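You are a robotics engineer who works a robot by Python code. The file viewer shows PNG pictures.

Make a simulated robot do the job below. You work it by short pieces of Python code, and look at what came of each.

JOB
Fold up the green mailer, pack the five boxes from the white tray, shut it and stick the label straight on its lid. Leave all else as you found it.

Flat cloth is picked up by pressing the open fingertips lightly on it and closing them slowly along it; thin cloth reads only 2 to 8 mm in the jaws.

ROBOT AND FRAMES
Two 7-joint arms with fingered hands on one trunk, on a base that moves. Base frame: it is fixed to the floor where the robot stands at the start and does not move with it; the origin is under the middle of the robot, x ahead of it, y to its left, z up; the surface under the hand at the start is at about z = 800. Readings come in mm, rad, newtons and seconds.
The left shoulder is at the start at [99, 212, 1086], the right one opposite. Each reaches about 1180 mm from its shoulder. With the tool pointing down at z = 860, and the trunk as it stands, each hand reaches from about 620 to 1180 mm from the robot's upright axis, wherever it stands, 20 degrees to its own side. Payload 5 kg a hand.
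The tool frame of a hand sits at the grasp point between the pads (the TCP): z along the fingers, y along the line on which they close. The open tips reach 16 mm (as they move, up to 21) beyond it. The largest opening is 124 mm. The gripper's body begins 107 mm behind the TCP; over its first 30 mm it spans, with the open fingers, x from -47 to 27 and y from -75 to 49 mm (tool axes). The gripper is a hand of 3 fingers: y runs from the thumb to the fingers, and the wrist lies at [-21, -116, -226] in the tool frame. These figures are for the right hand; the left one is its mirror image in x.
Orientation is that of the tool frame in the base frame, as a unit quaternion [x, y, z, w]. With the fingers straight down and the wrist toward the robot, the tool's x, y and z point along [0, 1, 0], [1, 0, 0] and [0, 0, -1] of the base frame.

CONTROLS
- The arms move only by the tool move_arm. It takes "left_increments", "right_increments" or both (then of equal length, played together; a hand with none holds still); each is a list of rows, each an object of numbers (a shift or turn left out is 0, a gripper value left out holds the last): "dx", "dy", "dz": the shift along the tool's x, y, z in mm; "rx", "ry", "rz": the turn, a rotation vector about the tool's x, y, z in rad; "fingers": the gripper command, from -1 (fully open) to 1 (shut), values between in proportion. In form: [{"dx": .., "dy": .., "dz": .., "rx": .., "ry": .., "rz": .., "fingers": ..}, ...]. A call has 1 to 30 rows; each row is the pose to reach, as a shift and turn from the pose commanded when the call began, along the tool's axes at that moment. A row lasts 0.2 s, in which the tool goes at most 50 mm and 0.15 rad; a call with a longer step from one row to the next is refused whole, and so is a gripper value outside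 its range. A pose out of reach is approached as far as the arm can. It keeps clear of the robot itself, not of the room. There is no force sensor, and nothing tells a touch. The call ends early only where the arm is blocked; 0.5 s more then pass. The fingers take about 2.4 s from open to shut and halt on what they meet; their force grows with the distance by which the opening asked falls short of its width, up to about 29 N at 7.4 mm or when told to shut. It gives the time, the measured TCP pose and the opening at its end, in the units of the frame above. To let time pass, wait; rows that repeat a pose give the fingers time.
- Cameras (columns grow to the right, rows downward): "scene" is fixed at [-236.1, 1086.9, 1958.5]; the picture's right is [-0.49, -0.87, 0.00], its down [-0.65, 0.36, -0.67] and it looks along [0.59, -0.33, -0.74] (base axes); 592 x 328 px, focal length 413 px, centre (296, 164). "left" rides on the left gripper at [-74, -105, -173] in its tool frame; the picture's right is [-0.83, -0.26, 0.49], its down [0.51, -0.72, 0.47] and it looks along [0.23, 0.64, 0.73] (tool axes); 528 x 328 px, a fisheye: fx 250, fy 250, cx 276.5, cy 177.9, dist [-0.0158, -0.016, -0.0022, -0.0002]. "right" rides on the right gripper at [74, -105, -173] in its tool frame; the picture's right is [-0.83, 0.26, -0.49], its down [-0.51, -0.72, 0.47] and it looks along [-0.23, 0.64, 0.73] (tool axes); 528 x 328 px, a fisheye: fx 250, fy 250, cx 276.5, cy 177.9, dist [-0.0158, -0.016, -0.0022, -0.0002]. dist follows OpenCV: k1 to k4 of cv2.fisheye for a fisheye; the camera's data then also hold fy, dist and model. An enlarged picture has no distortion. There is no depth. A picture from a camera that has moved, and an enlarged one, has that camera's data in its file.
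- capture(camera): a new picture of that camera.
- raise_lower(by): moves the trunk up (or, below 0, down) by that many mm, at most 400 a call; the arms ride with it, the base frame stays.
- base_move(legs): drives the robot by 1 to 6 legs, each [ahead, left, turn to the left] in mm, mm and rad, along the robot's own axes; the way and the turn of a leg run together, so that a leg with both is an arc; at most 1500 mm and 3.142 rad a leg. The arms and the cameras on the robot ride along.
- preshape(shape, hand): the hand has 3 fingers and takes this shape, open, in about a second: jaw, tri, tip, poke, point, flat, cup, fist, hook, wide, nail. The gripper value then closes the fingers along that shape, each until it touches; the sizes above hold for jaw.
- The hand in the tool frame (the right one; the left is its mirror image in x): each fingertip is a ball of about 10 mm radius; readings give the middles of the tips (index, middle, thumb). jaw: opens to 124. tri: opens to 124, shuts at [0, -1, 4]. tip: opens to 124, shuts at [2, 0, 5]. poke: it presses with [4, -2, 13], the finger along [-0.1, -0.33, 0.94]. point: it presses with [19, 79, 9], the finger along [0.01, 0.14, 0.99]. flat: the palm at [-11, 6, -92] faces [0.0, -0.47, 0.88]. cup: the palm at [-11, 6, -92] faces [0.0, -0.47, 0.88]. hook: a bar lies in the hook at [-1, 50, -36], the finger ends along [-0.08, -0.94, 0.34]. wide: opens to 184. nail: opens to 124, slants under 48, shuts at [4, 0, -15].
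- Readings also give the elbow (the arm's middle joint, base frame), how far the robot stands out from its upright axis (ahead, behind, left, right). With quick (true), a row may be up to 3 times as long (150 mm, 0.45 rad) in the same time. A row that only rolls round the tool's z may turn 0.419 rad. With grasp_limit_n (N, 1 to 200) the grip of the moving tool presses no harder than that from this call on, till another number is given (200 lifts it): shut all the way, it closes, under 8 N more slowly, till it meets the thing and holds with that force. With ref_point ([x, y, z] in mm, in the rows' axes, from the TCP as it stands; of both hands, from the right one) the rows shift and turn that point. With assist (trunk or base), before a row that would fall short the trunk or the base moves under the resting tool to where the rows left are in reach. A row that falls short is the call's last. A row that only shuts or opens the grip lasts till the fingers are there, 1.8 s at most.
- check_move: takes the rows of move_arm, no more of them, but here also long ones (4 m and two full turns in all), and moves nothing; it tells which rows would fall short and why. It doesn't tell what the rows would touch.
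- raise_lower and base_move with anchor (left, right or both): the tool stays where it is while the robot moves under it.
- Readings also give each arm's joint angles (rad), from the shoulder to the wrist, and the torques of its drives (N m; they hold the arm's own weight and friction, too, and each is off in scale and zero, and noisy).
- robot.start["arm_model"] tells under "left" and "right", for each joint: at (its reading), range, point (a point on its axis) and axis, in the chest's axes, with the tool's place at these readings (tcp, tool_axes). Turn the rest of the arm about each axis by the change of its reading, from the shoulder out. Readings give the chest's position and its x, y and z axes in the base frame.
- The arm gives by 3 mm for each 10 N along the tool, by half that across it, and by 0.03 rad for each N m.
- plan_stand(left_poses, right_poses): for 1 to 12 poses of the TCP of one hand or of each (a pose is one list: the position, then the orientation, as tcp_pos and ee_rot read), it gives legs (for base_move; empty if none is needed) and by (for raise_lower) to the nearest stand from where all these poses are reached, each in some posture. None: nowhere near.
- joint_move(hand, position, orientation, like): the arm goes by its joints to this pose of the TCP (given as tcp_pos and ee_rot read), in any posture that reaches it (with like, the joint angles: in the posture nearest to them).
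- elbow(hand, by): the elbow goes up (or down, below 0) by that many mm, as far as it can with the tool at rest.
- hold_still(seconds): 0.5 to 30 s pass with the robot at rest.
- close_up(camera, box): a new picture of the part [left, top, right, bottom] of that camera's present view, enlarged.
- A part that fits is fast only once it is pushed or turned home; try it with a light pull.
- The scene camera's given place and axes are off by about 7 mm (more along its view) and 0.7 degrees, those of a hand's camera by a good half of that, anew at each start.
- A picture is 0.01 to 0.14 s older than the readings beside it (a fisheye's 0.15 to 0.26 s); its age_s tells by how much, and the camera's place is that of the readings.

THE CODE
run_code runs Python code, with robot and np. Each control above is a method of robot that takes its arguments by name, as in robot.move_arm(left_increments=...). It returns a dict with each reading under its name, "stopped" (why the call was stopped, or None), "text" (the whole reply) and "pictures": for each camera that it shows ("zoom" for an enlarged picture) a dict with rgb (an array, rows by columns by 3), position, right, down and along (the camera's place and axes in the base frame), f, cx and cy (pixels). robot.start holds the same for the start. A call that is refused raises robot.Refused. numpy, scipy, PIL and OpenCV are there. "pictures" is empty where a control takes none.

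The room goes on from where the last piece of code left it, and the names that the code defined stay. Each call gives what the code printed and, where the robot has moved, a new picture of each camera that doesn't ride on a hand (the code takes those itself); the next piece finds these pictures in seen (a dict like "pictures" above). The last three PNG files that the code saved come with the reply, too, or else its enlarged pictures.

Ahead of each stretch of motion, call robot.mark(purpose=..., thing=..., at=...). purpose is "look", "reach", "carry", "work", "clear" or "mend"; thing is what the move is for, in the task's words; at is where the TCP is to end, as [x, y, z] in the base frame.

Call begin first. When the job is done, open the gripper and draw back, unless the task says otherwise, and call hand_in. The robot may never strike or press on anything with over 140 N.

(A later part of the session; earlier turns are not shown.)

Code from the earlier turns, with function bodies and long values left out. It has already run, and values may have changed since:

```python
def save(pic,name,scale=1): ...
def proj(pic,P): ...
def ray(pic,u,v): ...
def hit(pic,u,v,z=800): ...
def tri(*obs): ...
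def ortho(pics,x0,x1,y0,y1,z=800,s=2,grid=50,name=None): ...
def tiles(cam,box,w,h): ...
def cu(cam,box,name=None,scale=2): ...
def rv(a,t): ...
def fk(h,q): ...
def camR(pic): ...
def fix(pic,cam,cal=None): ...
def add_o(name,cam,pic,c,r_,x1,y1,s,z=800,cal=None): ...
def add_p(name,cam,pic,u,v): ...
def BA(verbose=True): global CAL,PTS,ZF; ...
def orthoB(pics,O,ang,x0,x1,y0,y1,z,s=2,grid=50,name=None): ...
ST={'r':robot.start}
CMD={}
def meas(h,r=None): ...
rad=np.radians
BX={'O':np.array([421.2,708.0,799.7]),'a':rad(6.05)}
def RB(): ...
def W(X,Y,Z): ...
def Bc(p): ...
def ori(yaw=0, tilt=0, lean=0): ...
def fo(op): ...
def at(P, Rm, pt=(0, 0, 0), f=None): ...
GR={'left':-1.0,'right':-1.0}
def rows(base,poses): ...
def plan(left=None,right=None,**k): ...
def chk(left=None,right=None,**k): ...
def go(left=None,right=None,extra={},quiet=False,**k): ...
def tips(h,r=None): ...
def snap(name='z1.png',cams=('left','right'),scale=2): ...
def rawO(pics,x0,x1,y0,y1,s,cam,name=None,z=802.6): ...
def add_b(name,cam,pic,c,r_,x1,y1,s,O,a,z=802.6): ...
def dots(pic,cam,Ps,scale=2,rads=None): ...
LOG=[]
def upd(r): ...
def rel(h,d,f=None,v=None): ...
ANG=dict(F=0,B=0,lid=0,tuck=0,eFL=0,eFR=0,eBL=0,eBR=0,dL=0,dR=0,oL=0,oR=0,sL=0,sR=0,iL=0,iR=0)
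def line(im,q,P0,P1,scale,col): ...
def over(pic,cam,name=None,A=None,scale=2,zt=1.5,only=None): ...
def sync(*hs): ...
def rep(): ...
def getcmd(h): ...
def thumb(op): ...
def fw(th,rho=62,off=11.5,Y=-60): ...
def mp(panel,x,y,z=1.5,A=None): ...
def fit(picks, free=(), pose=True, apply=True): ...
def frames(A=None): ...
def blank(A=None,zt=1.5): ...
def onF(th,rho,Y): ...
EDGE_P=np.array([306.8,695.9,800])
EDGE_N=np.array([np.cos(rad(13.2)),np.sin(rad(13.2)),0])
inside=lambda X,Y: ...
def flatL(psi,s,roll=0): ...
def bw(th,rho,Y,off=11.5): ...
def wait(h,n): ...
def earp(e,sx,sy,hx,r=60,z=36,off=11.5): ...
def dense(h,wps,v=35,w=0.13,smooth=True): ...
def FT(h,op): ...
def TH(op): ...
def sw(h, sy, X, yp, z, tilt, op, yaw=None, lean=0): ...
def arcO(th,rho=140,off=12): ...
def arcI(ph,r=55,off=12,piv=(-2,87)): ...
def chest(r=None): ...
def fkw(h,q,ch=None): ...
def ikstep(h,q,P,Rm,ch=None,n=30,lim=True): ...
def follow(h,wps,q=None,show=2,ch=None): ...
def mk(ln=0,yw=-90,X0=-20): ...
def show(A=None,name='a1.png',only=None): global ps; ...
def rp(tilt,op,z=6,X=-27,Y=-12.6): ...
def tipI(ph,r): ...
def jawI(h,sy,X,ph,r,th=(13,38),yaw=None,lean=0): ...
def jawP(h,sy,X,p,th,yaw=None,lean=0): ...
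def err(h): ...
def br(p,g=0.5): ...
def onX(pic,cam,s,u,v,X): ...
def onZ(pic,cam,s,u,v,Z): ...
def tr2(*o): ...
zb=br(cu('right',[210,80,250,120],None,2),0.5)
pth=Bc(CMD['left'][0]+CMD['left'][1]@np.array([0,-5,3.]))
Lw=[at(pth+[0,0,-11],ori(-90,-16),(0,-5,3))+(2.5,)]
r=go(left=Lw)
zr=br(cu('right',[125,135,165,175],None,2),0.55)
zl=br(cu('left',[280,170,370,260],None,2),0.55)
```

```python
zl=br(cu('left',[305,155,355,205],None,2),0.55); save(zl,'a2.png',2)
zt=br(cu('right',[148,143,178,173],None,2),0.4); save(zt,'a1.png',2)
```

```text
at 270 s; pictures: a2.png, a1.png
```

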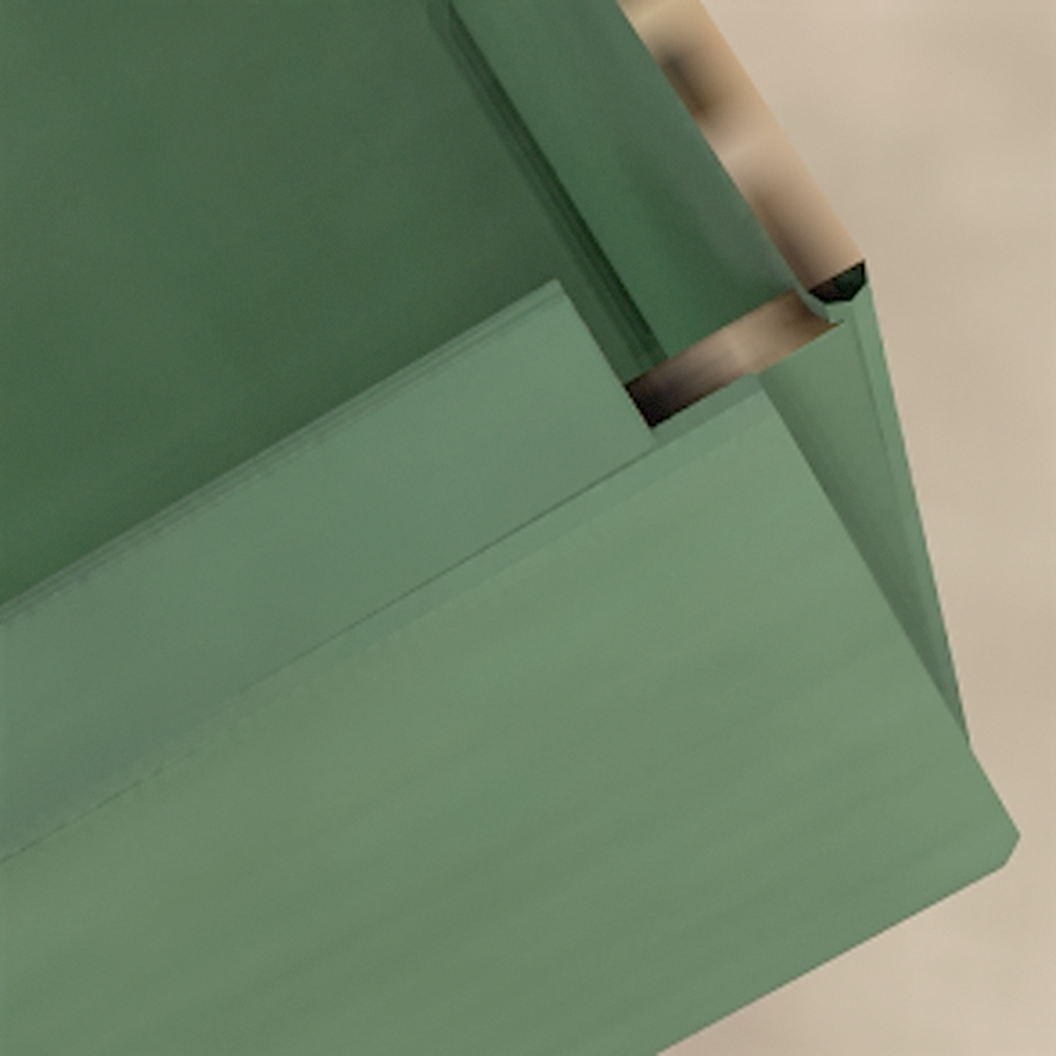

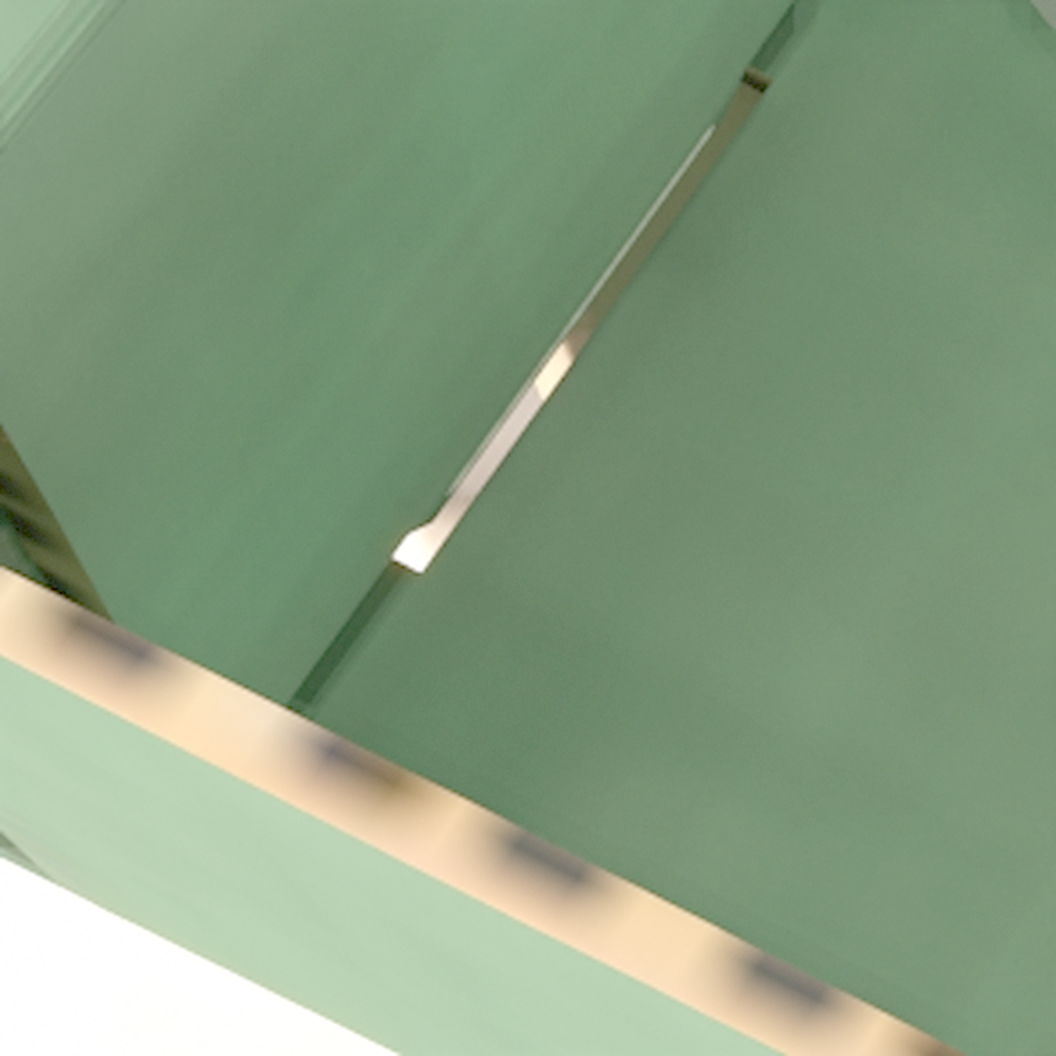

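```python
print('A',tr2((zr,'right',2,93,236),(zl,'left',2,660,446)))
print('B',tr2((zr,'right',2,268,316),(zl,'left',2,559,283)))
print('outer wall top inner corner',tr2((zr,'right',2,39,357),(zl,'left',2,754,373)))
print('ear root',tr2((zr,'right',2,87,483),(zl,'left',2,800,290)))
print('slot front near corner',onZ(zr,'right',2,816,646,3),'slot edge at wall',onZ(zr,'right',2,785,631,3),'tab tip',onZ(zr,'right',2,828,594,3))
print(Bc(fix(zr,'right')['position']),Bc(fix(zl,'left')['position']))
```

```text
A (array([-82.9, 128.2,  85.6]), array([0.6, 0.6]))
B (array([-83. , 121.7,  87.9]), array([0.8, 0.8]))
outer wall top inner corner (array([-87.1, 127.3,  84.9]), array([0.7, 0.7]))
ear root (array([-89.9, 124.6,  82.8]), array([0.5, 0.5]))
slot front near corner [-63.9 121.2   3. ] slot edge at wall [-63.9 122.9   3. ] tab tip [-61.  122.2   3. ]
[-120.6   70.6  231.8] [-85.4 175.5 223.9]
at 270 s; pictures: none, as the robot has not moved
```

```python
print(EDGE_P,EDGE_N,inside(0,0))
BX1=dict(BX)
O2=BX['O']+EDGE_N*(107-inside(0,0)); a2=rad(-25.)
def inB(O,a,fn):
    old=dict(BX); BX['O']=O; BX['a']=a
    try: return fn()
    finally: BX.update(old)
pinL=lambda z=36.5,t=-4: at((-12,125,z),ori(-90,t),(0,-1,2.5))
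La=[pinL(35)+(5,)]
Lb=[inB(BX1['O']+(O2-BX1['O'])*s+EDGE_N*12*np.sin(np.pi*s),BX1['a']+(a2-BX1['a'])*s,pinL) for s in np.linspace(0,1,9)[1:]]
Ra=[at((-40,-11,45),ori(-1,-10),FT('right',53))+(20,),at((-48,-13,135),ori(-12,0),FT('right',53))]
r=chk(left=La+Lb,right=Ra)
q=follow('left',La+Lb,show=3)
p,Rm,pts,ax=fkw('left',q); print(inB(O2,a2,lambda:np.array([Bc(x) for x in pts]).round(0)))
print(O2, inB(O2,a2,lambda:[inside(-166,0),inside(20,-265),inside(80,-299),inside(-86,-128),inside(-86,128)]))
```

```text
[306.8 695.9 800. ] [1.  0.2 0. ] 110.93134618460999
15 rows: every row is in reach
left fingertips at the last pose, as now bent (base frame): [[432.0, 876.0, 837.0], [453.0, 866.0, 838.0], [450.0, 895.0, 837.0]]
right fingertips at the last pose, as now bent (base frame): [[379.0, 726.0, 934.0], [394.0, 707.0, 935.0], [328.0, 670.0, 936.0]]
1 [ 1.9  1.  -1.8  2.1  1.1 -0.9  0.5] 0.0 elb [160. 586. 388.]
4 [ 1.9  1.  -1.8  2.2  1.  -0.8  0.6] 0.0 elb [154. 627. 383.]
7 [ 2.   1.  -1.8  2.   1.5 -0.7 -0.2] 0.0 elb [158. 618. 404.]
10 [ 1.9  0.9 -1.8  1.8  1.9 -0.9 -0.9] 0.0 elb [161. 577. 394.]
13 [ 1.9  0.8 -1.7  1.5  2.1 -1.1 -1.3] 0.0 elb [160. 515. 381.]
15 [ 1.9  0.7 -1.7  1.4  2.1 -1.3 -1.6] 0.0 elb [154. 466. 376.]
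[[-554. -263.  433.]
 [-598. -192.  433.]
 [-554.  -56.  418.]
 [-420.  250.  376.]
 [-280.  266.  341.]
 [   9.  224.  272.]
 [   9.  194.  226.]]
[401.2 761.9 800. ] [-23.452244267116736, -41.16108690624388, -15.035558757876544, -39.73996741885155, 118.57258179268233]
at 270 s; pictures: scene
```

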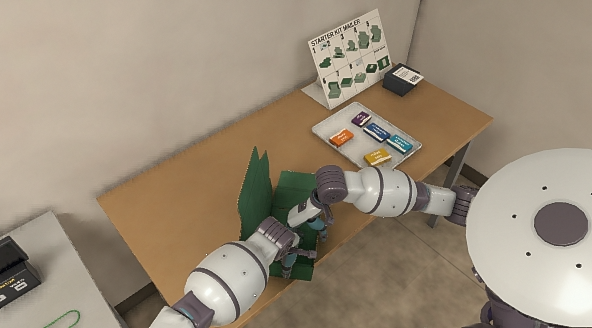

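```python
robot.mark(purpose='clear',thing='green mailer',at=Ra[-1][0].tolist())
go(left=La,right=Ra,quiet=True)
print(ST['r']['left_opening'],ST['r']['left_fingertips'],err('left'))
robot.mark(purpose='carry',thing='green mailer',at=Lb[-1][0].tolist())
go(left=[w+(18,) for w in Lb],w=0.10)
BX['O']=O2.copy(); BX['a']=a2
ANG.update(oL=90,sL=72,iL=108,eFL=90,eBL=90,F=85,B=84,lid=0)
show()
sc=cu('scene',[205,115,385,315],None); over(sc,'scene','a2.png')
print(tips('left').round(1),tips('right').round(1))
```

```text
11.0 [[-8.1, 10.3, 1.8], [14.7, 10.3, 1.3], [-0.5, -14.1, 1.8]] [-0.1 -0.4  0.8]
t 275.9
left B [117.2  37.8  38.3] err [ 1.7 -2.9 -0.6] [-0.2  0.6  0. ] open 10.6 q [1.9, 0.71, -1.67, 1.39, 2.09, -1.31, -1.58] elb [154. 463. 371.]
right B [-80.7  -3.5 135.8] err [ 2.1 -1.3 -3.1] [ 0.2 -0.1  0.1] open 53.6 q [1.25, 0.54, -0.81, 2.17, 0.74, -1.57, 0.52] elb [-566. -129.  143.]
drift {'left': array([-0.1,  0.5, -0.1]), 'right': array([ 0.2, -0.1, -0.5])}
[[-17.4 114.   34.8]
 [  6.4 115.3  35.9]
 [-10.  138.4  36.6]] [[  -3.1  -41.4  131.3]
 [  19.5  -50.8  131.8]
 [ -26.6 -112.5  132.5]]
at 276 s; pictures: scene, a1.png, a2.png
```

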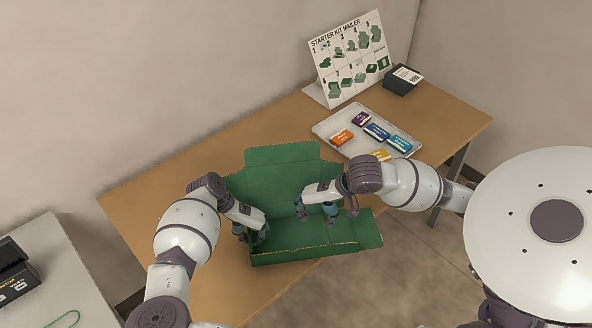

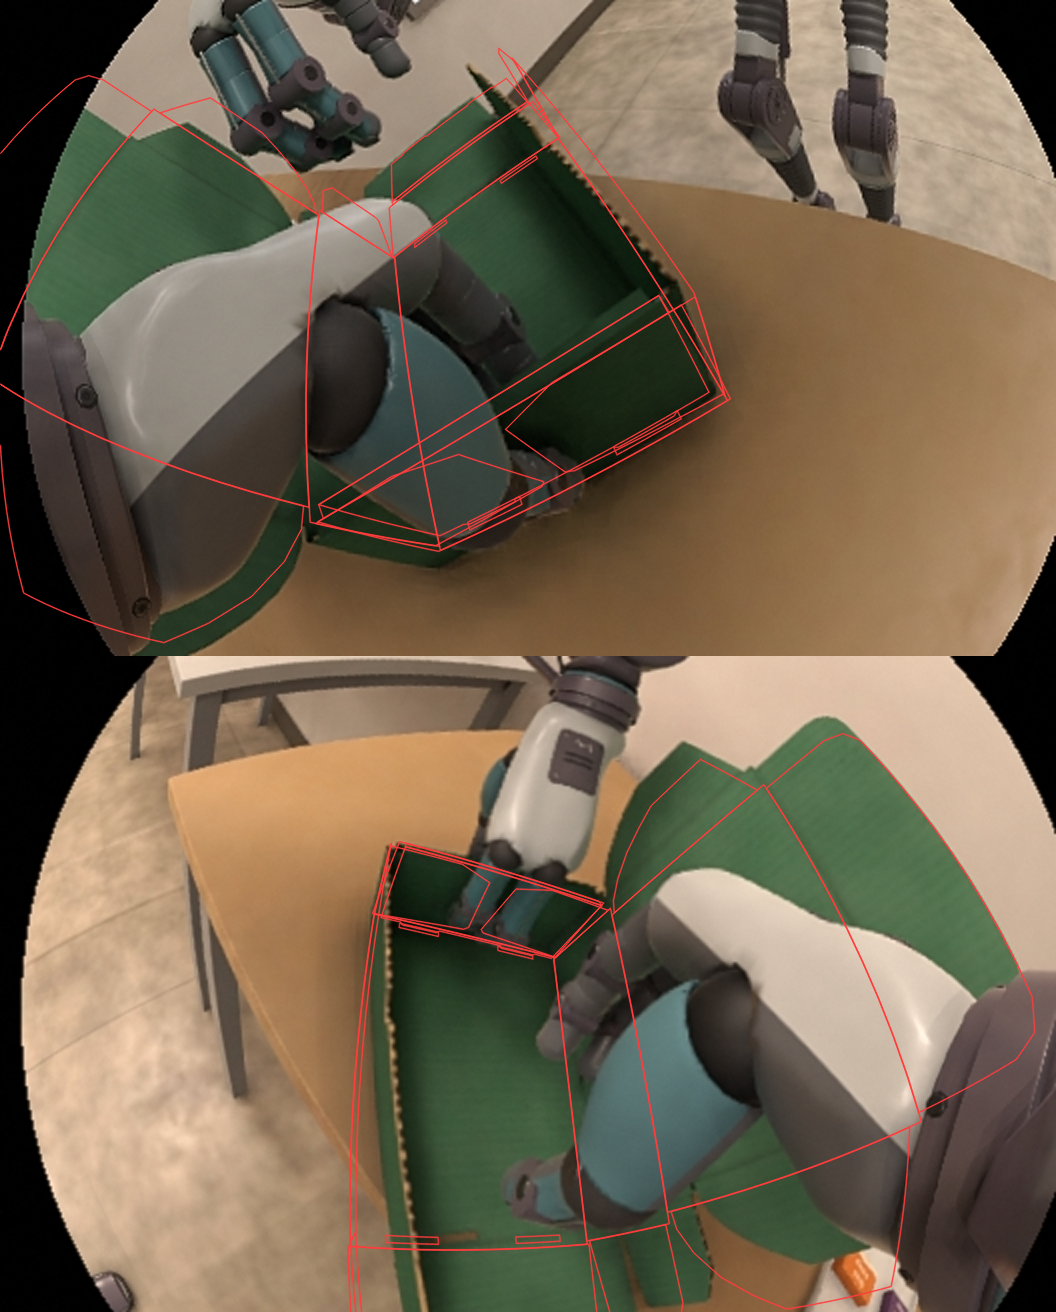

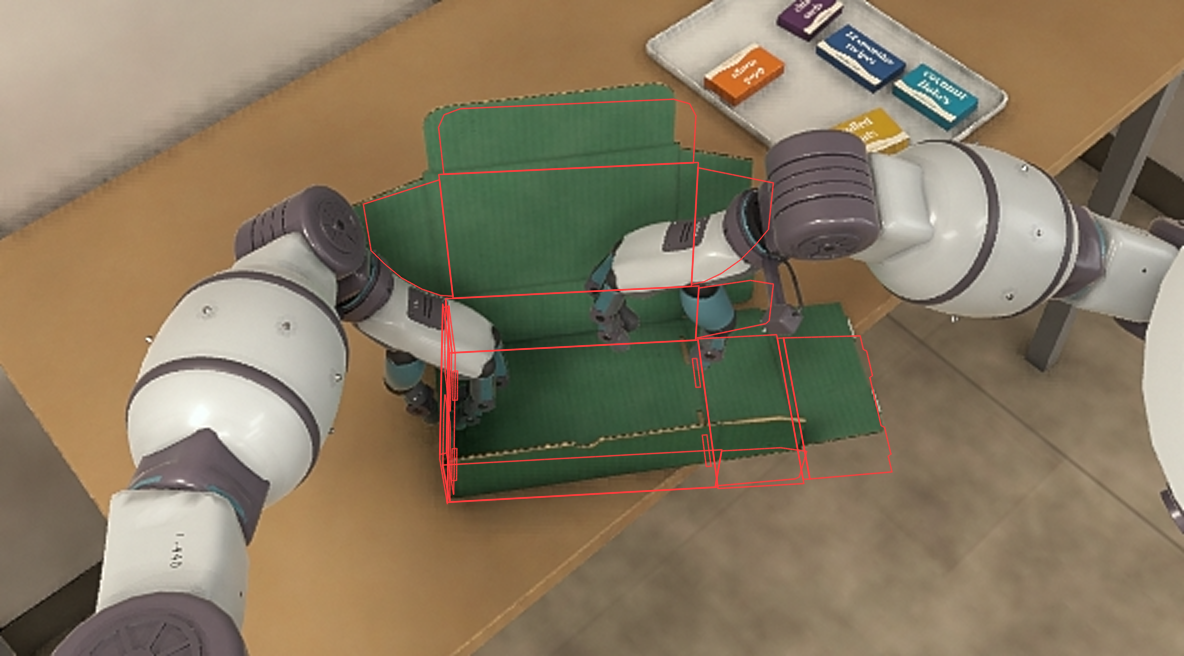

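```python
z1=br(cu('right',[170,70,320,190],None,2),0.6); save(z1,'a1.png',2)
z2=br(cu('left',[200,10,390,220],None,2),0.6); save(z2,'a2.png',2)
z3=br(cu('scene',[215,130,395,280],None,2),0.7); save(z3,'a3.png',2)
```

```text
at 276 s; pictures: a1.png, a2.png, a3.png
```

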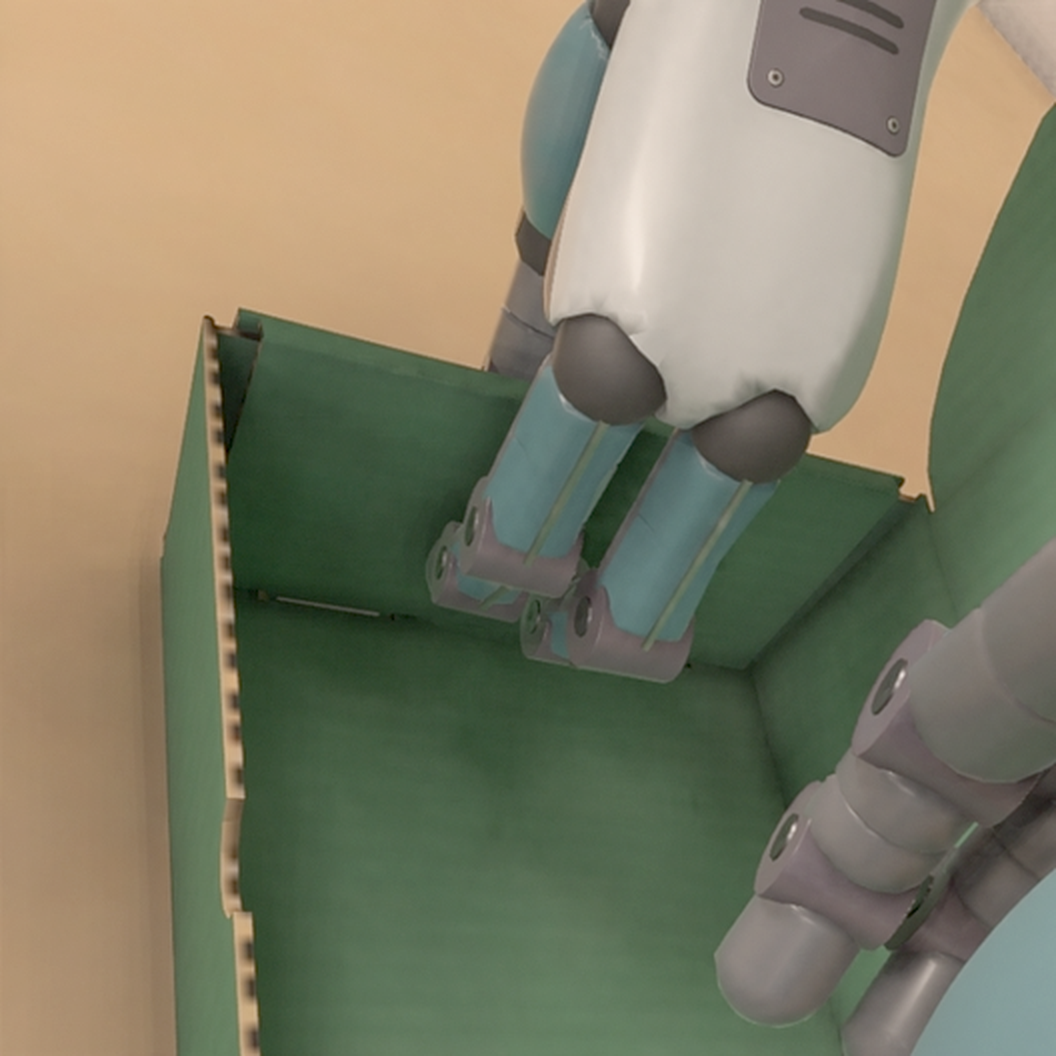

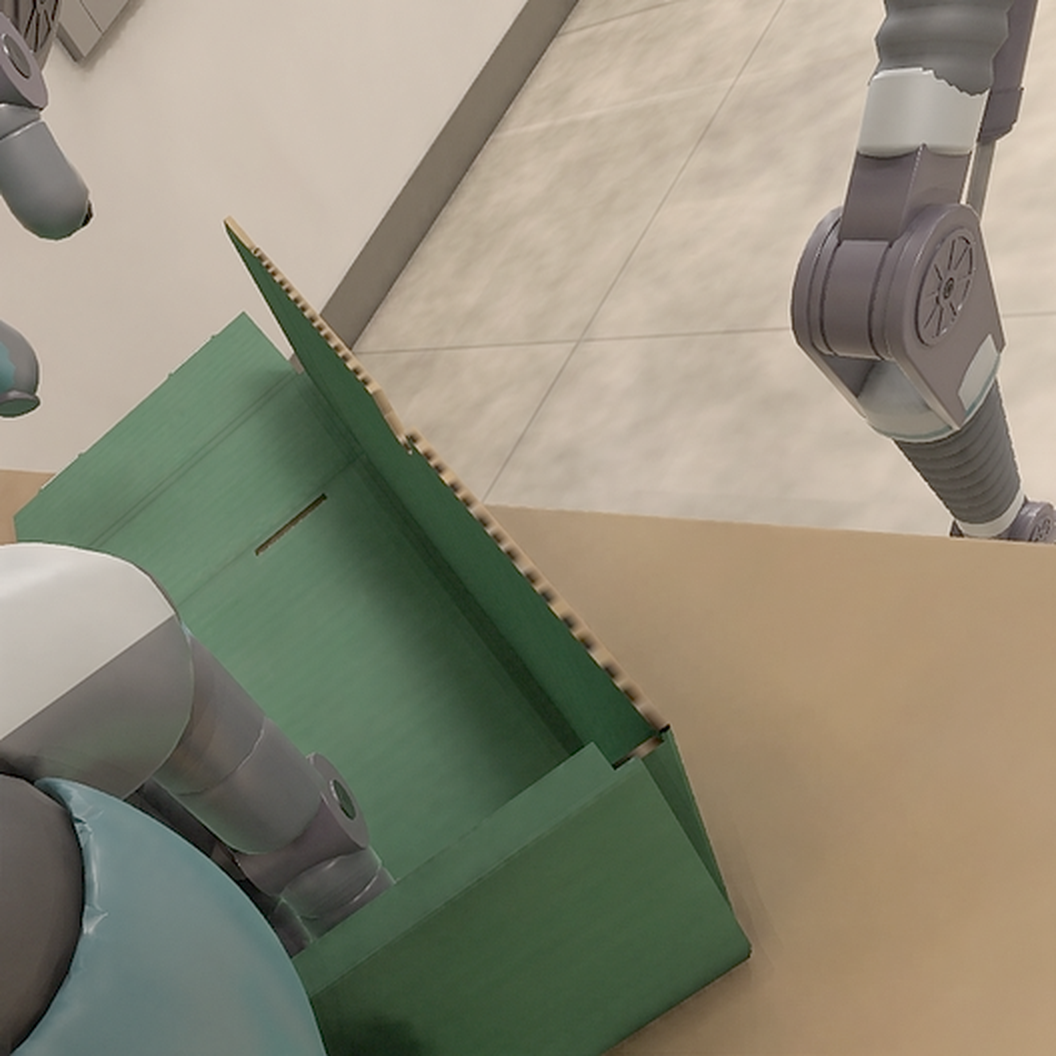

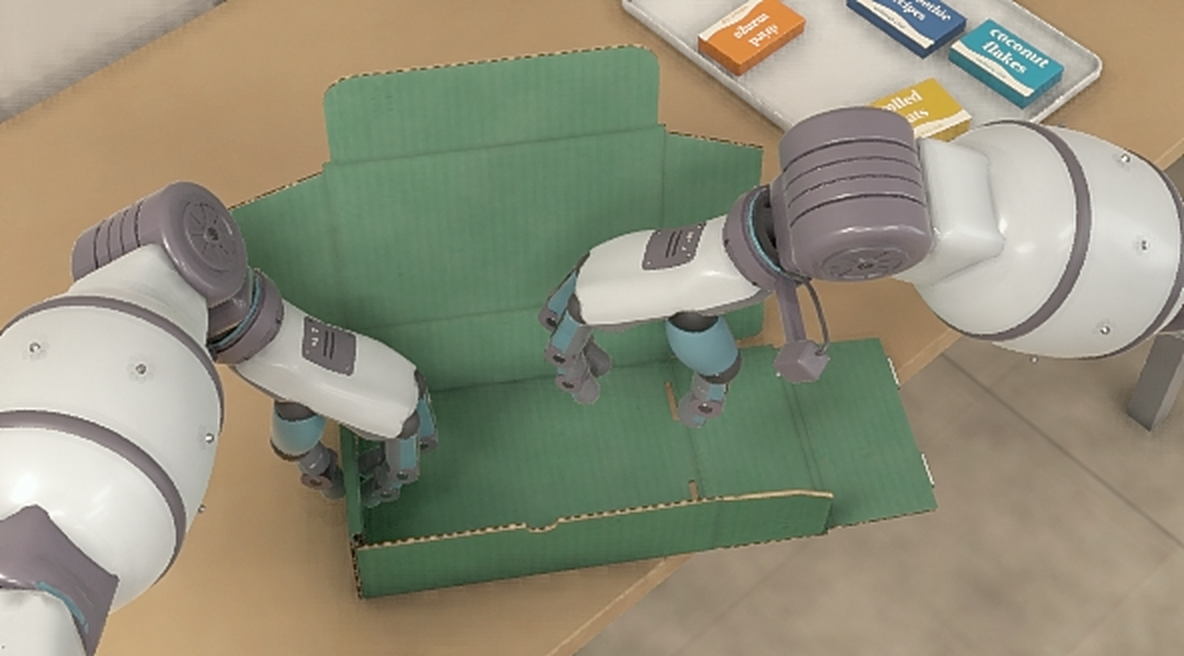

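```python
P=[(z1,'right',2,206,317,'F',-165.5,125.5,0),(z1,'right',2,240,309,'oL',-86,210,0),(z1,'right',2,904,479,'oL',86,210,0),(z1,'right',2,258,600,'base',-62,119.6,3),(z1,'right',2,392,619,'base',-27.5,119.6,3),(z1,'right',2,750,669,'base',79,120.5,4),
(z2,'left',2,244,312,'iR',-79,-296,3),(z2,'left',2,14,515,'iR',79,-296,3),(z2,'left',2,325,496,'base',-62,-122,3),(z2,'left',2,257,553,'base',-27.5,-122,3),(z2,'left',2,750,954,'base',-86,129,0),(z2,'left',2,668,728,'F',-165.5,125.5,0),(z2,'left',2,227,219,'eFR',-146.5,-205.5,1.5),
(z3,'scene',2,879,338,'iR',79,-296,3),(z3,'scene',2,937,508,'iR',-79,-296,3),(z3,'scene',2,360,598,'base',-86,129,0),(z3,'scene',2,324,166,'lid',330.5,118,3),(z3,'scene',2,665,125,'lid',330.5,-118,3),(z3,'scene',2,832,496,'eFR',-146.5,-205.5,1.5)]
fit(P,free=('oL','F','B','eFR','oR','pz','roll'))
print(inside(0,0),tips('left').round(1))
zt=br(cu('right',[195,130,245,180],None,2),0.45); save(zt,'a1.png',2)
```

```text
shift [12.   3.9  5.5] {'oL': 89.6, 'F': 86.3, 'B': 84.0, 'eFR': -2.1, 'oR': -0.4, 'pz': 2.5, 'roll': -0.1} res [2.5 2.1 2.8 2.2 2.5 2.9 0.7 2.9 1.2 1.  4.7 2.2 3.  0.5 2.5 4.3 1.6 0.9 1.2]
pose [413.7 760.4 800. ] -19.450600789042124
118.79355871574272 [[-18.5 112.5  34.8]
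 [  5.3 111.4  35.9]
 [ -8.8 136.   36.6]]
at 276 s; pictures: a1.png
```

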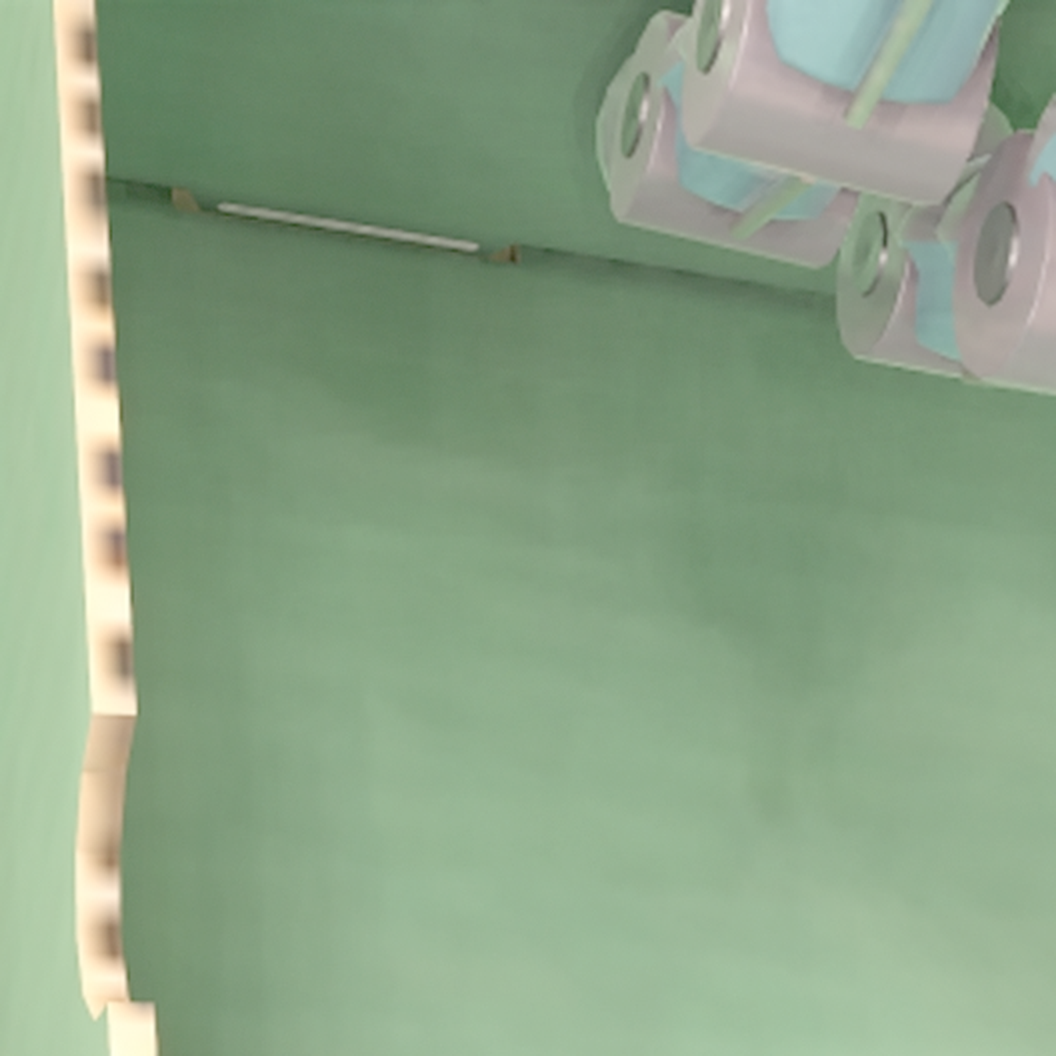

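```python
ANG.update(pz=0,roll=0,oR=0)
PTR=np.array([18.6,80.1,0])
robot.mark(purpose='reach',thing='top of the left wall of the green mailer',at=W(-60,122,110).tolist())
upd(robot.preshape(shape='point',hand='right')); GR['right']=-1; sync(); print(ST['r']['right_fingertips'])
pl=Bc(CMD['left'][0]); Rl=RB().T@CMD['left'][1]
O3=BX['O']+EDGE_N*(106-inside(0,0)); a3=rad(-26.5)
Lw=[inB(O3,a3,lambda:(W(*(pl+[0,0,-2])),RB()@Rl,None,4))]
Rw=inB(O3,a3+rad(1),lambda:[at((-55,20,135),ori(30,8),PTR),at((-62,95,122),ori(6,13),PTR),at((-60,122,110),ori(0,14),PTR)+(12,)])
r=chk(left=Lw,right=Rw)
go(left=Lw,right=Rw)
BX['O']=O3.copy(); BX['a']=a3+rad(1)
z1=br(cu('right',[150,40,330,220],None,2),0.6); save(z1,'a1.png',2)
z2=br(cu('left',[200,10,390,220],None,2),0.6); save(z2,'a2.png',2)
z3=br(cu('scene',[215,130,395,280],None,2),0.7); save(z3,'a3.png',2)
print(tips('left').round(1),tips('right').round(1))
```

```text
[[18.6, 80.0, -1.1], [-13.9, -10.3, -63.2], [25.0, 40.0, -33.4]]
12 rows: every row is in reach
left fingertips at the last pose, as now bent (base frame): [[431.0, 868.0, 833.0], [452.0, 856.0, 834.0], [450.0, 884.0, 835.0]]
right fingertips at the last pose, as now bent (base frame): [[399.0, 894.0, 911.0], [293.0, 908.0, 950.0], [360.0, 919.0, 933.0]]
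t 281.1
left B [ -6.9 114.5  38.6] err [ 1.6 -0.6  1.7] [-0.2 -0.2  0.3] open 10.3 q [1.91, 0.68, -1.69, 1.38, 2.09, -1.36, -1.66] elb [-392.  283.  373.]
right B [-137.5  110.2   89.8] err [-0.1 -0.5 -1.2] [ 0.  -0.2 -0.2] open 118.8 q [1.97, -0.09, -1.82, 1.74, 0.83, -2.01, 2.34] elb [ -43. -238.  382.]
drift {'left': array([ 0. , -0.2,  0.3]), 'right': array([-0.6,  0.2,  0.4])}
[[-19.9 112.7  34.5]
 [  5.1 110.6  36.5]
 [ -7.5 135.3  36. ]] [[ -62.4  120.6  109. ]
 [-163.8   89.2  155.1]
 [-110.2  126.1  130.5]]
at 281 s; pictures: scene, a1.png, a2.png, a3.png
```

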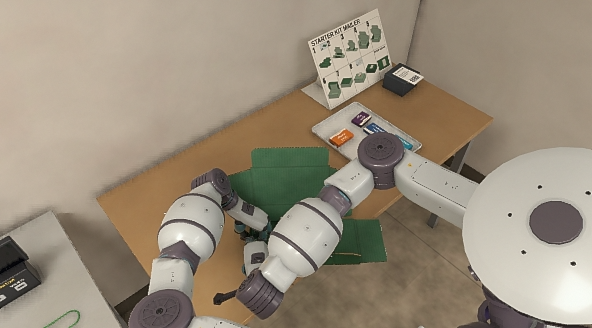

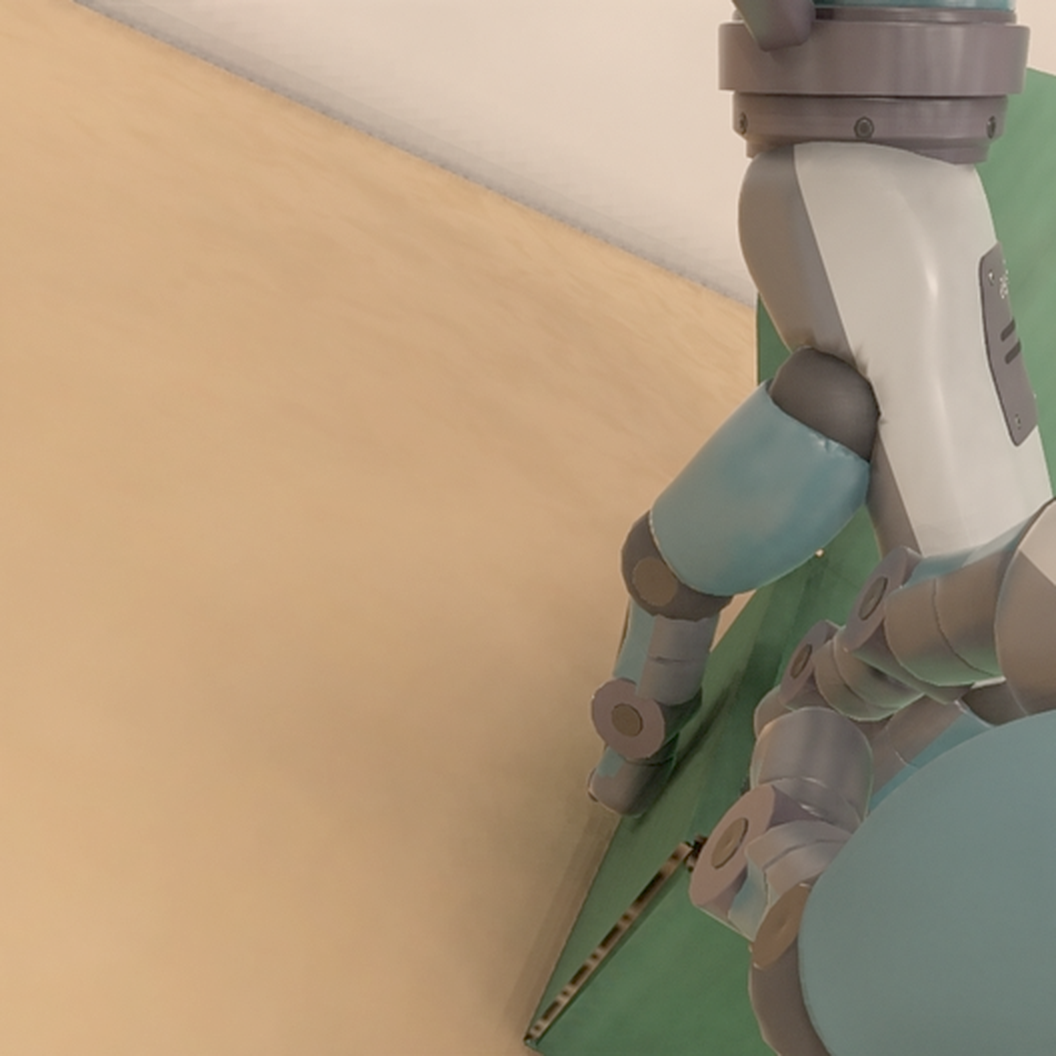

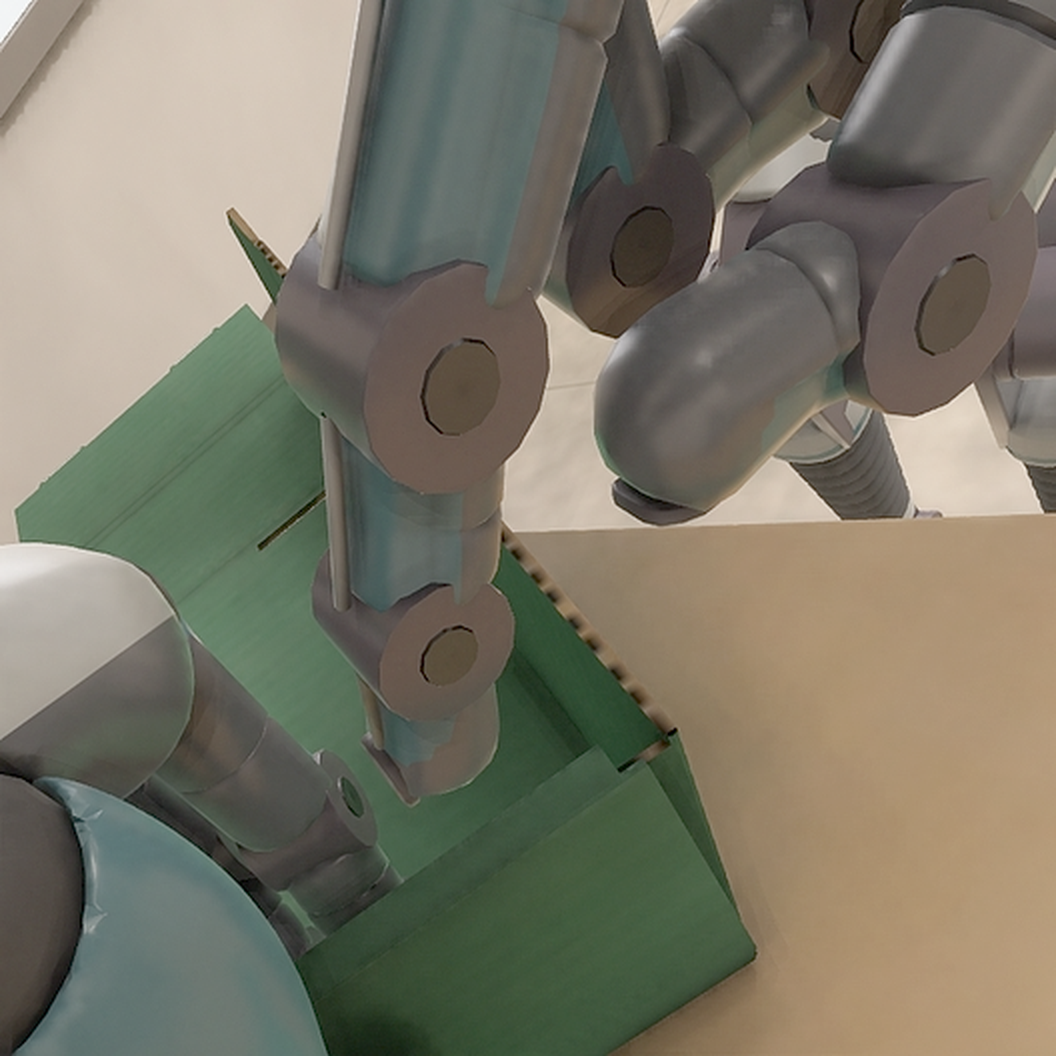

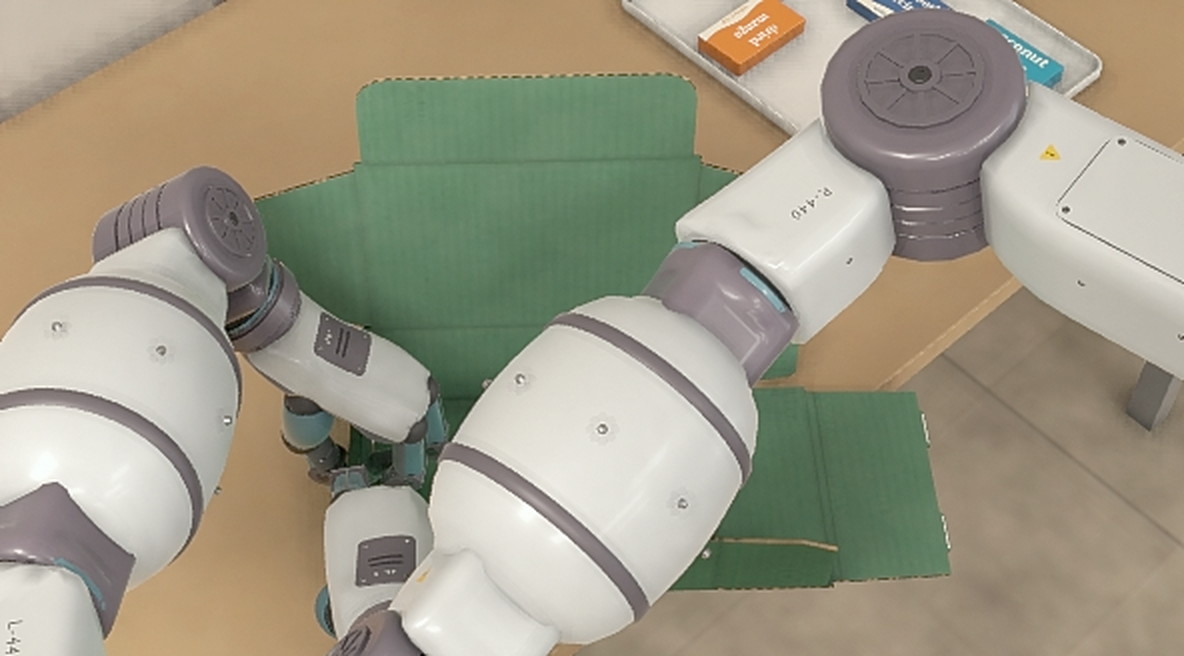

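```python
P=[(z2,'left',2,247,304,'iR',-79,-296,3),(z2,'left',2,16,510,'iR',79,-296,3),(z2,'left',2,260,547,'base',-27.5,-122,3),(z2,'left',2,756,956,'base',-86,129,0),(z2,'left',2,676,731,'F',-165.5,125.5,0),(z2,'left',2,646,760,'oL',-86,210,1.5),
(z1,'right',2,527,1043,'base',-86,129,0),
(z3,'scene',2,915,393,'iR',79,-296,3),(z3,'scene',2,949,574,'iR',-79,-296,3),(z3,'scene',2,355,164,'lid',330.5,118,3),(z3,'scene',2,701,161,'lid',330.5,-118,3)]
fit(P,free=('oL','F','B'))
print(inside(0,0),tips('left').round(1),tips('right').round(1))
print('B corner',onZ(z2,'left',2,598,745,87.5),'A',onZ(z2,'left',2,619,773,85.5))
Rw=[at((-60,122.5,98),ori(2,14),PTR)+(8,),at((-59,122.5,78),ori(2,14),PTR)+(5,)]
r=chk(right=Rw); q=follow('right',Rw)
```

```text
shift [ 0.2 -0.2 -1.7] {'oL': 91.2, 'F': 84.8, 'B': 85.3} res [1.9 1.3 0.5 1.8 1.3 1.  3.9 2.8 2.  1.1 1.6]
pose [401.3 757.2 800. ] -27.170948628751574
106.03465700487175 [[-23.4 112.2  34.5]
 [  1.7 110.9  36.5]
 [-11.7 135.2  36. ]] [[ -66.1  118.9  109. ]
 [-166.5   84.6  155.1]
 [-114.   123.   130.5]]
B corner [-82.3 121.4  87.5] A [-82.4 126.8  85.5]
6 rows: every row is in reach
right fingertips at the last pose, as now bent (base frame): [[403.0, 893.0, 877.0], [298.0, 907.0, 924.0], [362.0, 918.0, 899.0]]
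1 [ 2.  -0.1 -1.8  1.7  0.8 -2.   2.3] 0.0 elb [  -6. -235.  380.]
3 [ 1.9 -0.1 -1.8  1.7  0.8 -2.   2.3] 0.0 elb [  -6. -236.  374.]
5 [ 1.9 -0.1 -1.9  1.7  0.8 -2.   2.3] 0.0 elb [  -7. -236.  369.]
6 [ 1.9 -0.1 -1.9  1.7  0.8 -2.   2.3] 0.0 elb [  -8. -236.  367.]
at 281 s; pictures: scene
```

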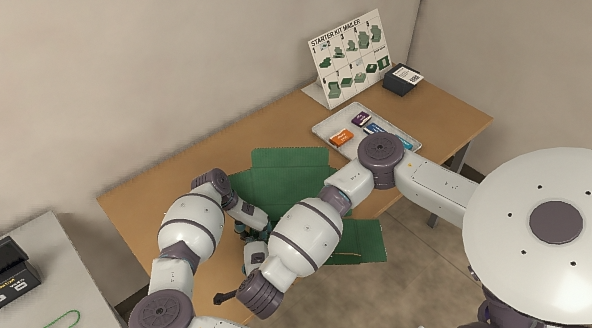

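```python
Rw=[at((-63,122.5,99),ori(1,14),PTR)+(7,),at((-63,122.5,77),ori(1,14),PTR)+(5,)]
robot.mark(purpose='work',thing='top of the left wall of the green mailer',at=Rw[-1][0].tolist())
r=go(right=Rw); print([k for k in r if k not in LOG[0]], r['stopped'])
z2=br(cu('left',[260,110,380,220],None,2),0.6); save(z2,'a2.png',2)
print(tips('left').round(1),tips('right').round(1)); print(r['text'])
```

```text
t 282.9
left B [-14.4 121.3  38.4] err [-0.4 -0.4  1.9] [-0.  -0.3  0.3] open 10.4 q [1.91, 0.68, -1.69, 1.38, 2.09, -1.36, -1.66] elb [-415.  237.  370.]
right B [-142.8  103.7   65.4] err [-2.7  1.6  7.7] [ 1.1 -2.4 -0.1] open 0.2 q [1.9, -0.11, -1.83, 1.69, 0.73, -2.03, 2.33] elb [ -12. -230.  350.]
drift {'left': array([ 0.3,  0.2, -0.5]), 'right': array([ 0.2, -0.4,  0.1])}
['pictures'] None
[[-23.6 111.7  34.8]
 [ -0.  111.1  36.3]
 [-13.5 135.5  36.7]] [[ -64.   123.5   92.1]
 [-170.5   88.2  129.4]
 [-116.8  126.6  107.6]]
time_s: 282.9
left_tcp_pos: [443.9, 871.7, 838.4]
left_ee_rot: [0.961, -0.273, 0.012, -0.033]
left_opening: 10.4
left_shape: jaw
left_fingertips: [[-8.4, 10.5, 2.8], [15.1, 9.1, 1.5], [-0.3, -14.1, 2.7]]
left_joint angles: [1.911, 0.681, -1.688, 1.375, 2.091, -1.358, -1.665]
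left_joint torques: [41.32, -1.72, 14.68, 2.99, 1.32, -0.46, -0.28]
left_elbow: [140.0, 1157.5, 1170.0]
right_tcp_pos: [321.6, 914.7, 865.4]
right_ee_rot: [0.841, 0.522, 0.083, 0.117]
right_opening: 0.2
right_shape: point
right_fingertips: [[18.9, 83.4, -2.9], [-13.9, -8.6, -69.5], [23.2, 37.2, -32.6]]
right_joint angles: [1.904, -0.106, -1.834, 1.693, 0.733, -2.033, 2.332]
right_joint torques: [31.22, -3.24, 10.93, -1.75, 1.34, 1.44, 0.55]
right_elbow: [285.5, 558.4, 1149.6]
right joints allow a turn about the tool's z of: [0.698, -2.094]
trunk travel left (down, up): [-427.0, 137.0]
robot x, y, heading: [-263.9, 623.0, 0.112]
stands out: [876.0, 263.0, 570.0, 284.0]
chest position: [-213.3, 628.8, 1241.4]
chest axes: [[0.8798, 0.1009, -0.4645], [-0.1139, 0.9935, 0.0001], [0.4614, 0.0528, 0.8856]]
at 283 s; pictures: scene, a2.png
```

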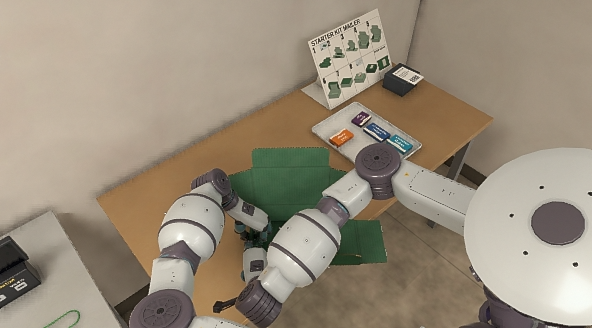

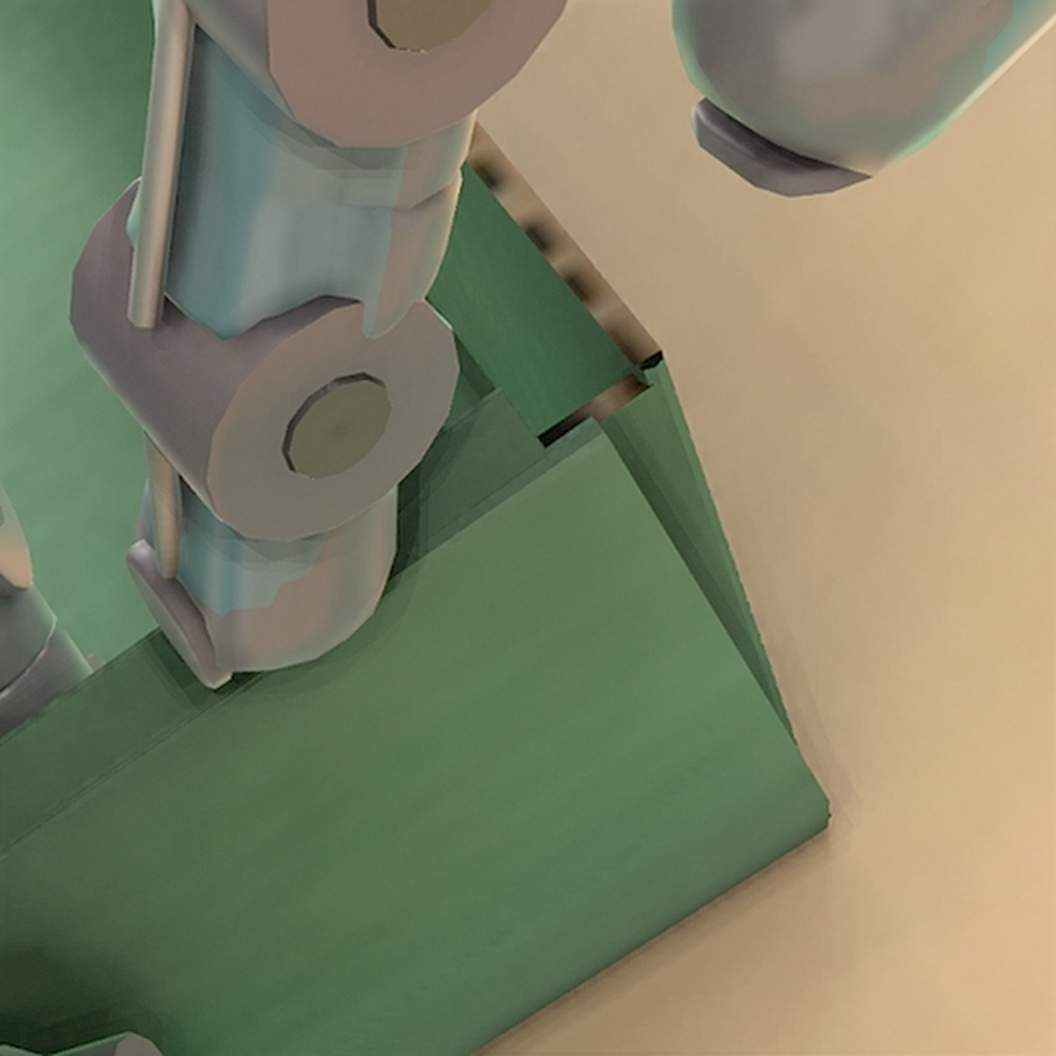

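```python
print('B',onZ(z2,'left',2,501,389,86),'A',onZ(z2,'left',2,550,451,86),'ow',onZ(z2,'left',2,594,417,86),Bc(fix(z2,'left')['position']))
print('before: B',onZ(P[0][0],'left',2,598,745,86),'A',onZ(P[0][0],'left',2,621,775,86),'ow',onZ(P[0][0],'left',2,646,760,86))
z1=br(cu('right',[200,110,290,200],None,2),0.6); save(z1,'a1.png',2)
```

```text
B [-83.4 119.9  86. ] A [-83.5 127.4  86. ] ow [-87.6 127.1  86. ] [-79.5 218.3 211.2]
before: B [-82.4 120.2  86. ] A [-82.5 127.7  86. ] ow [-86.9 128.1  86. ]
at 283 s; pictures: a1.png
```

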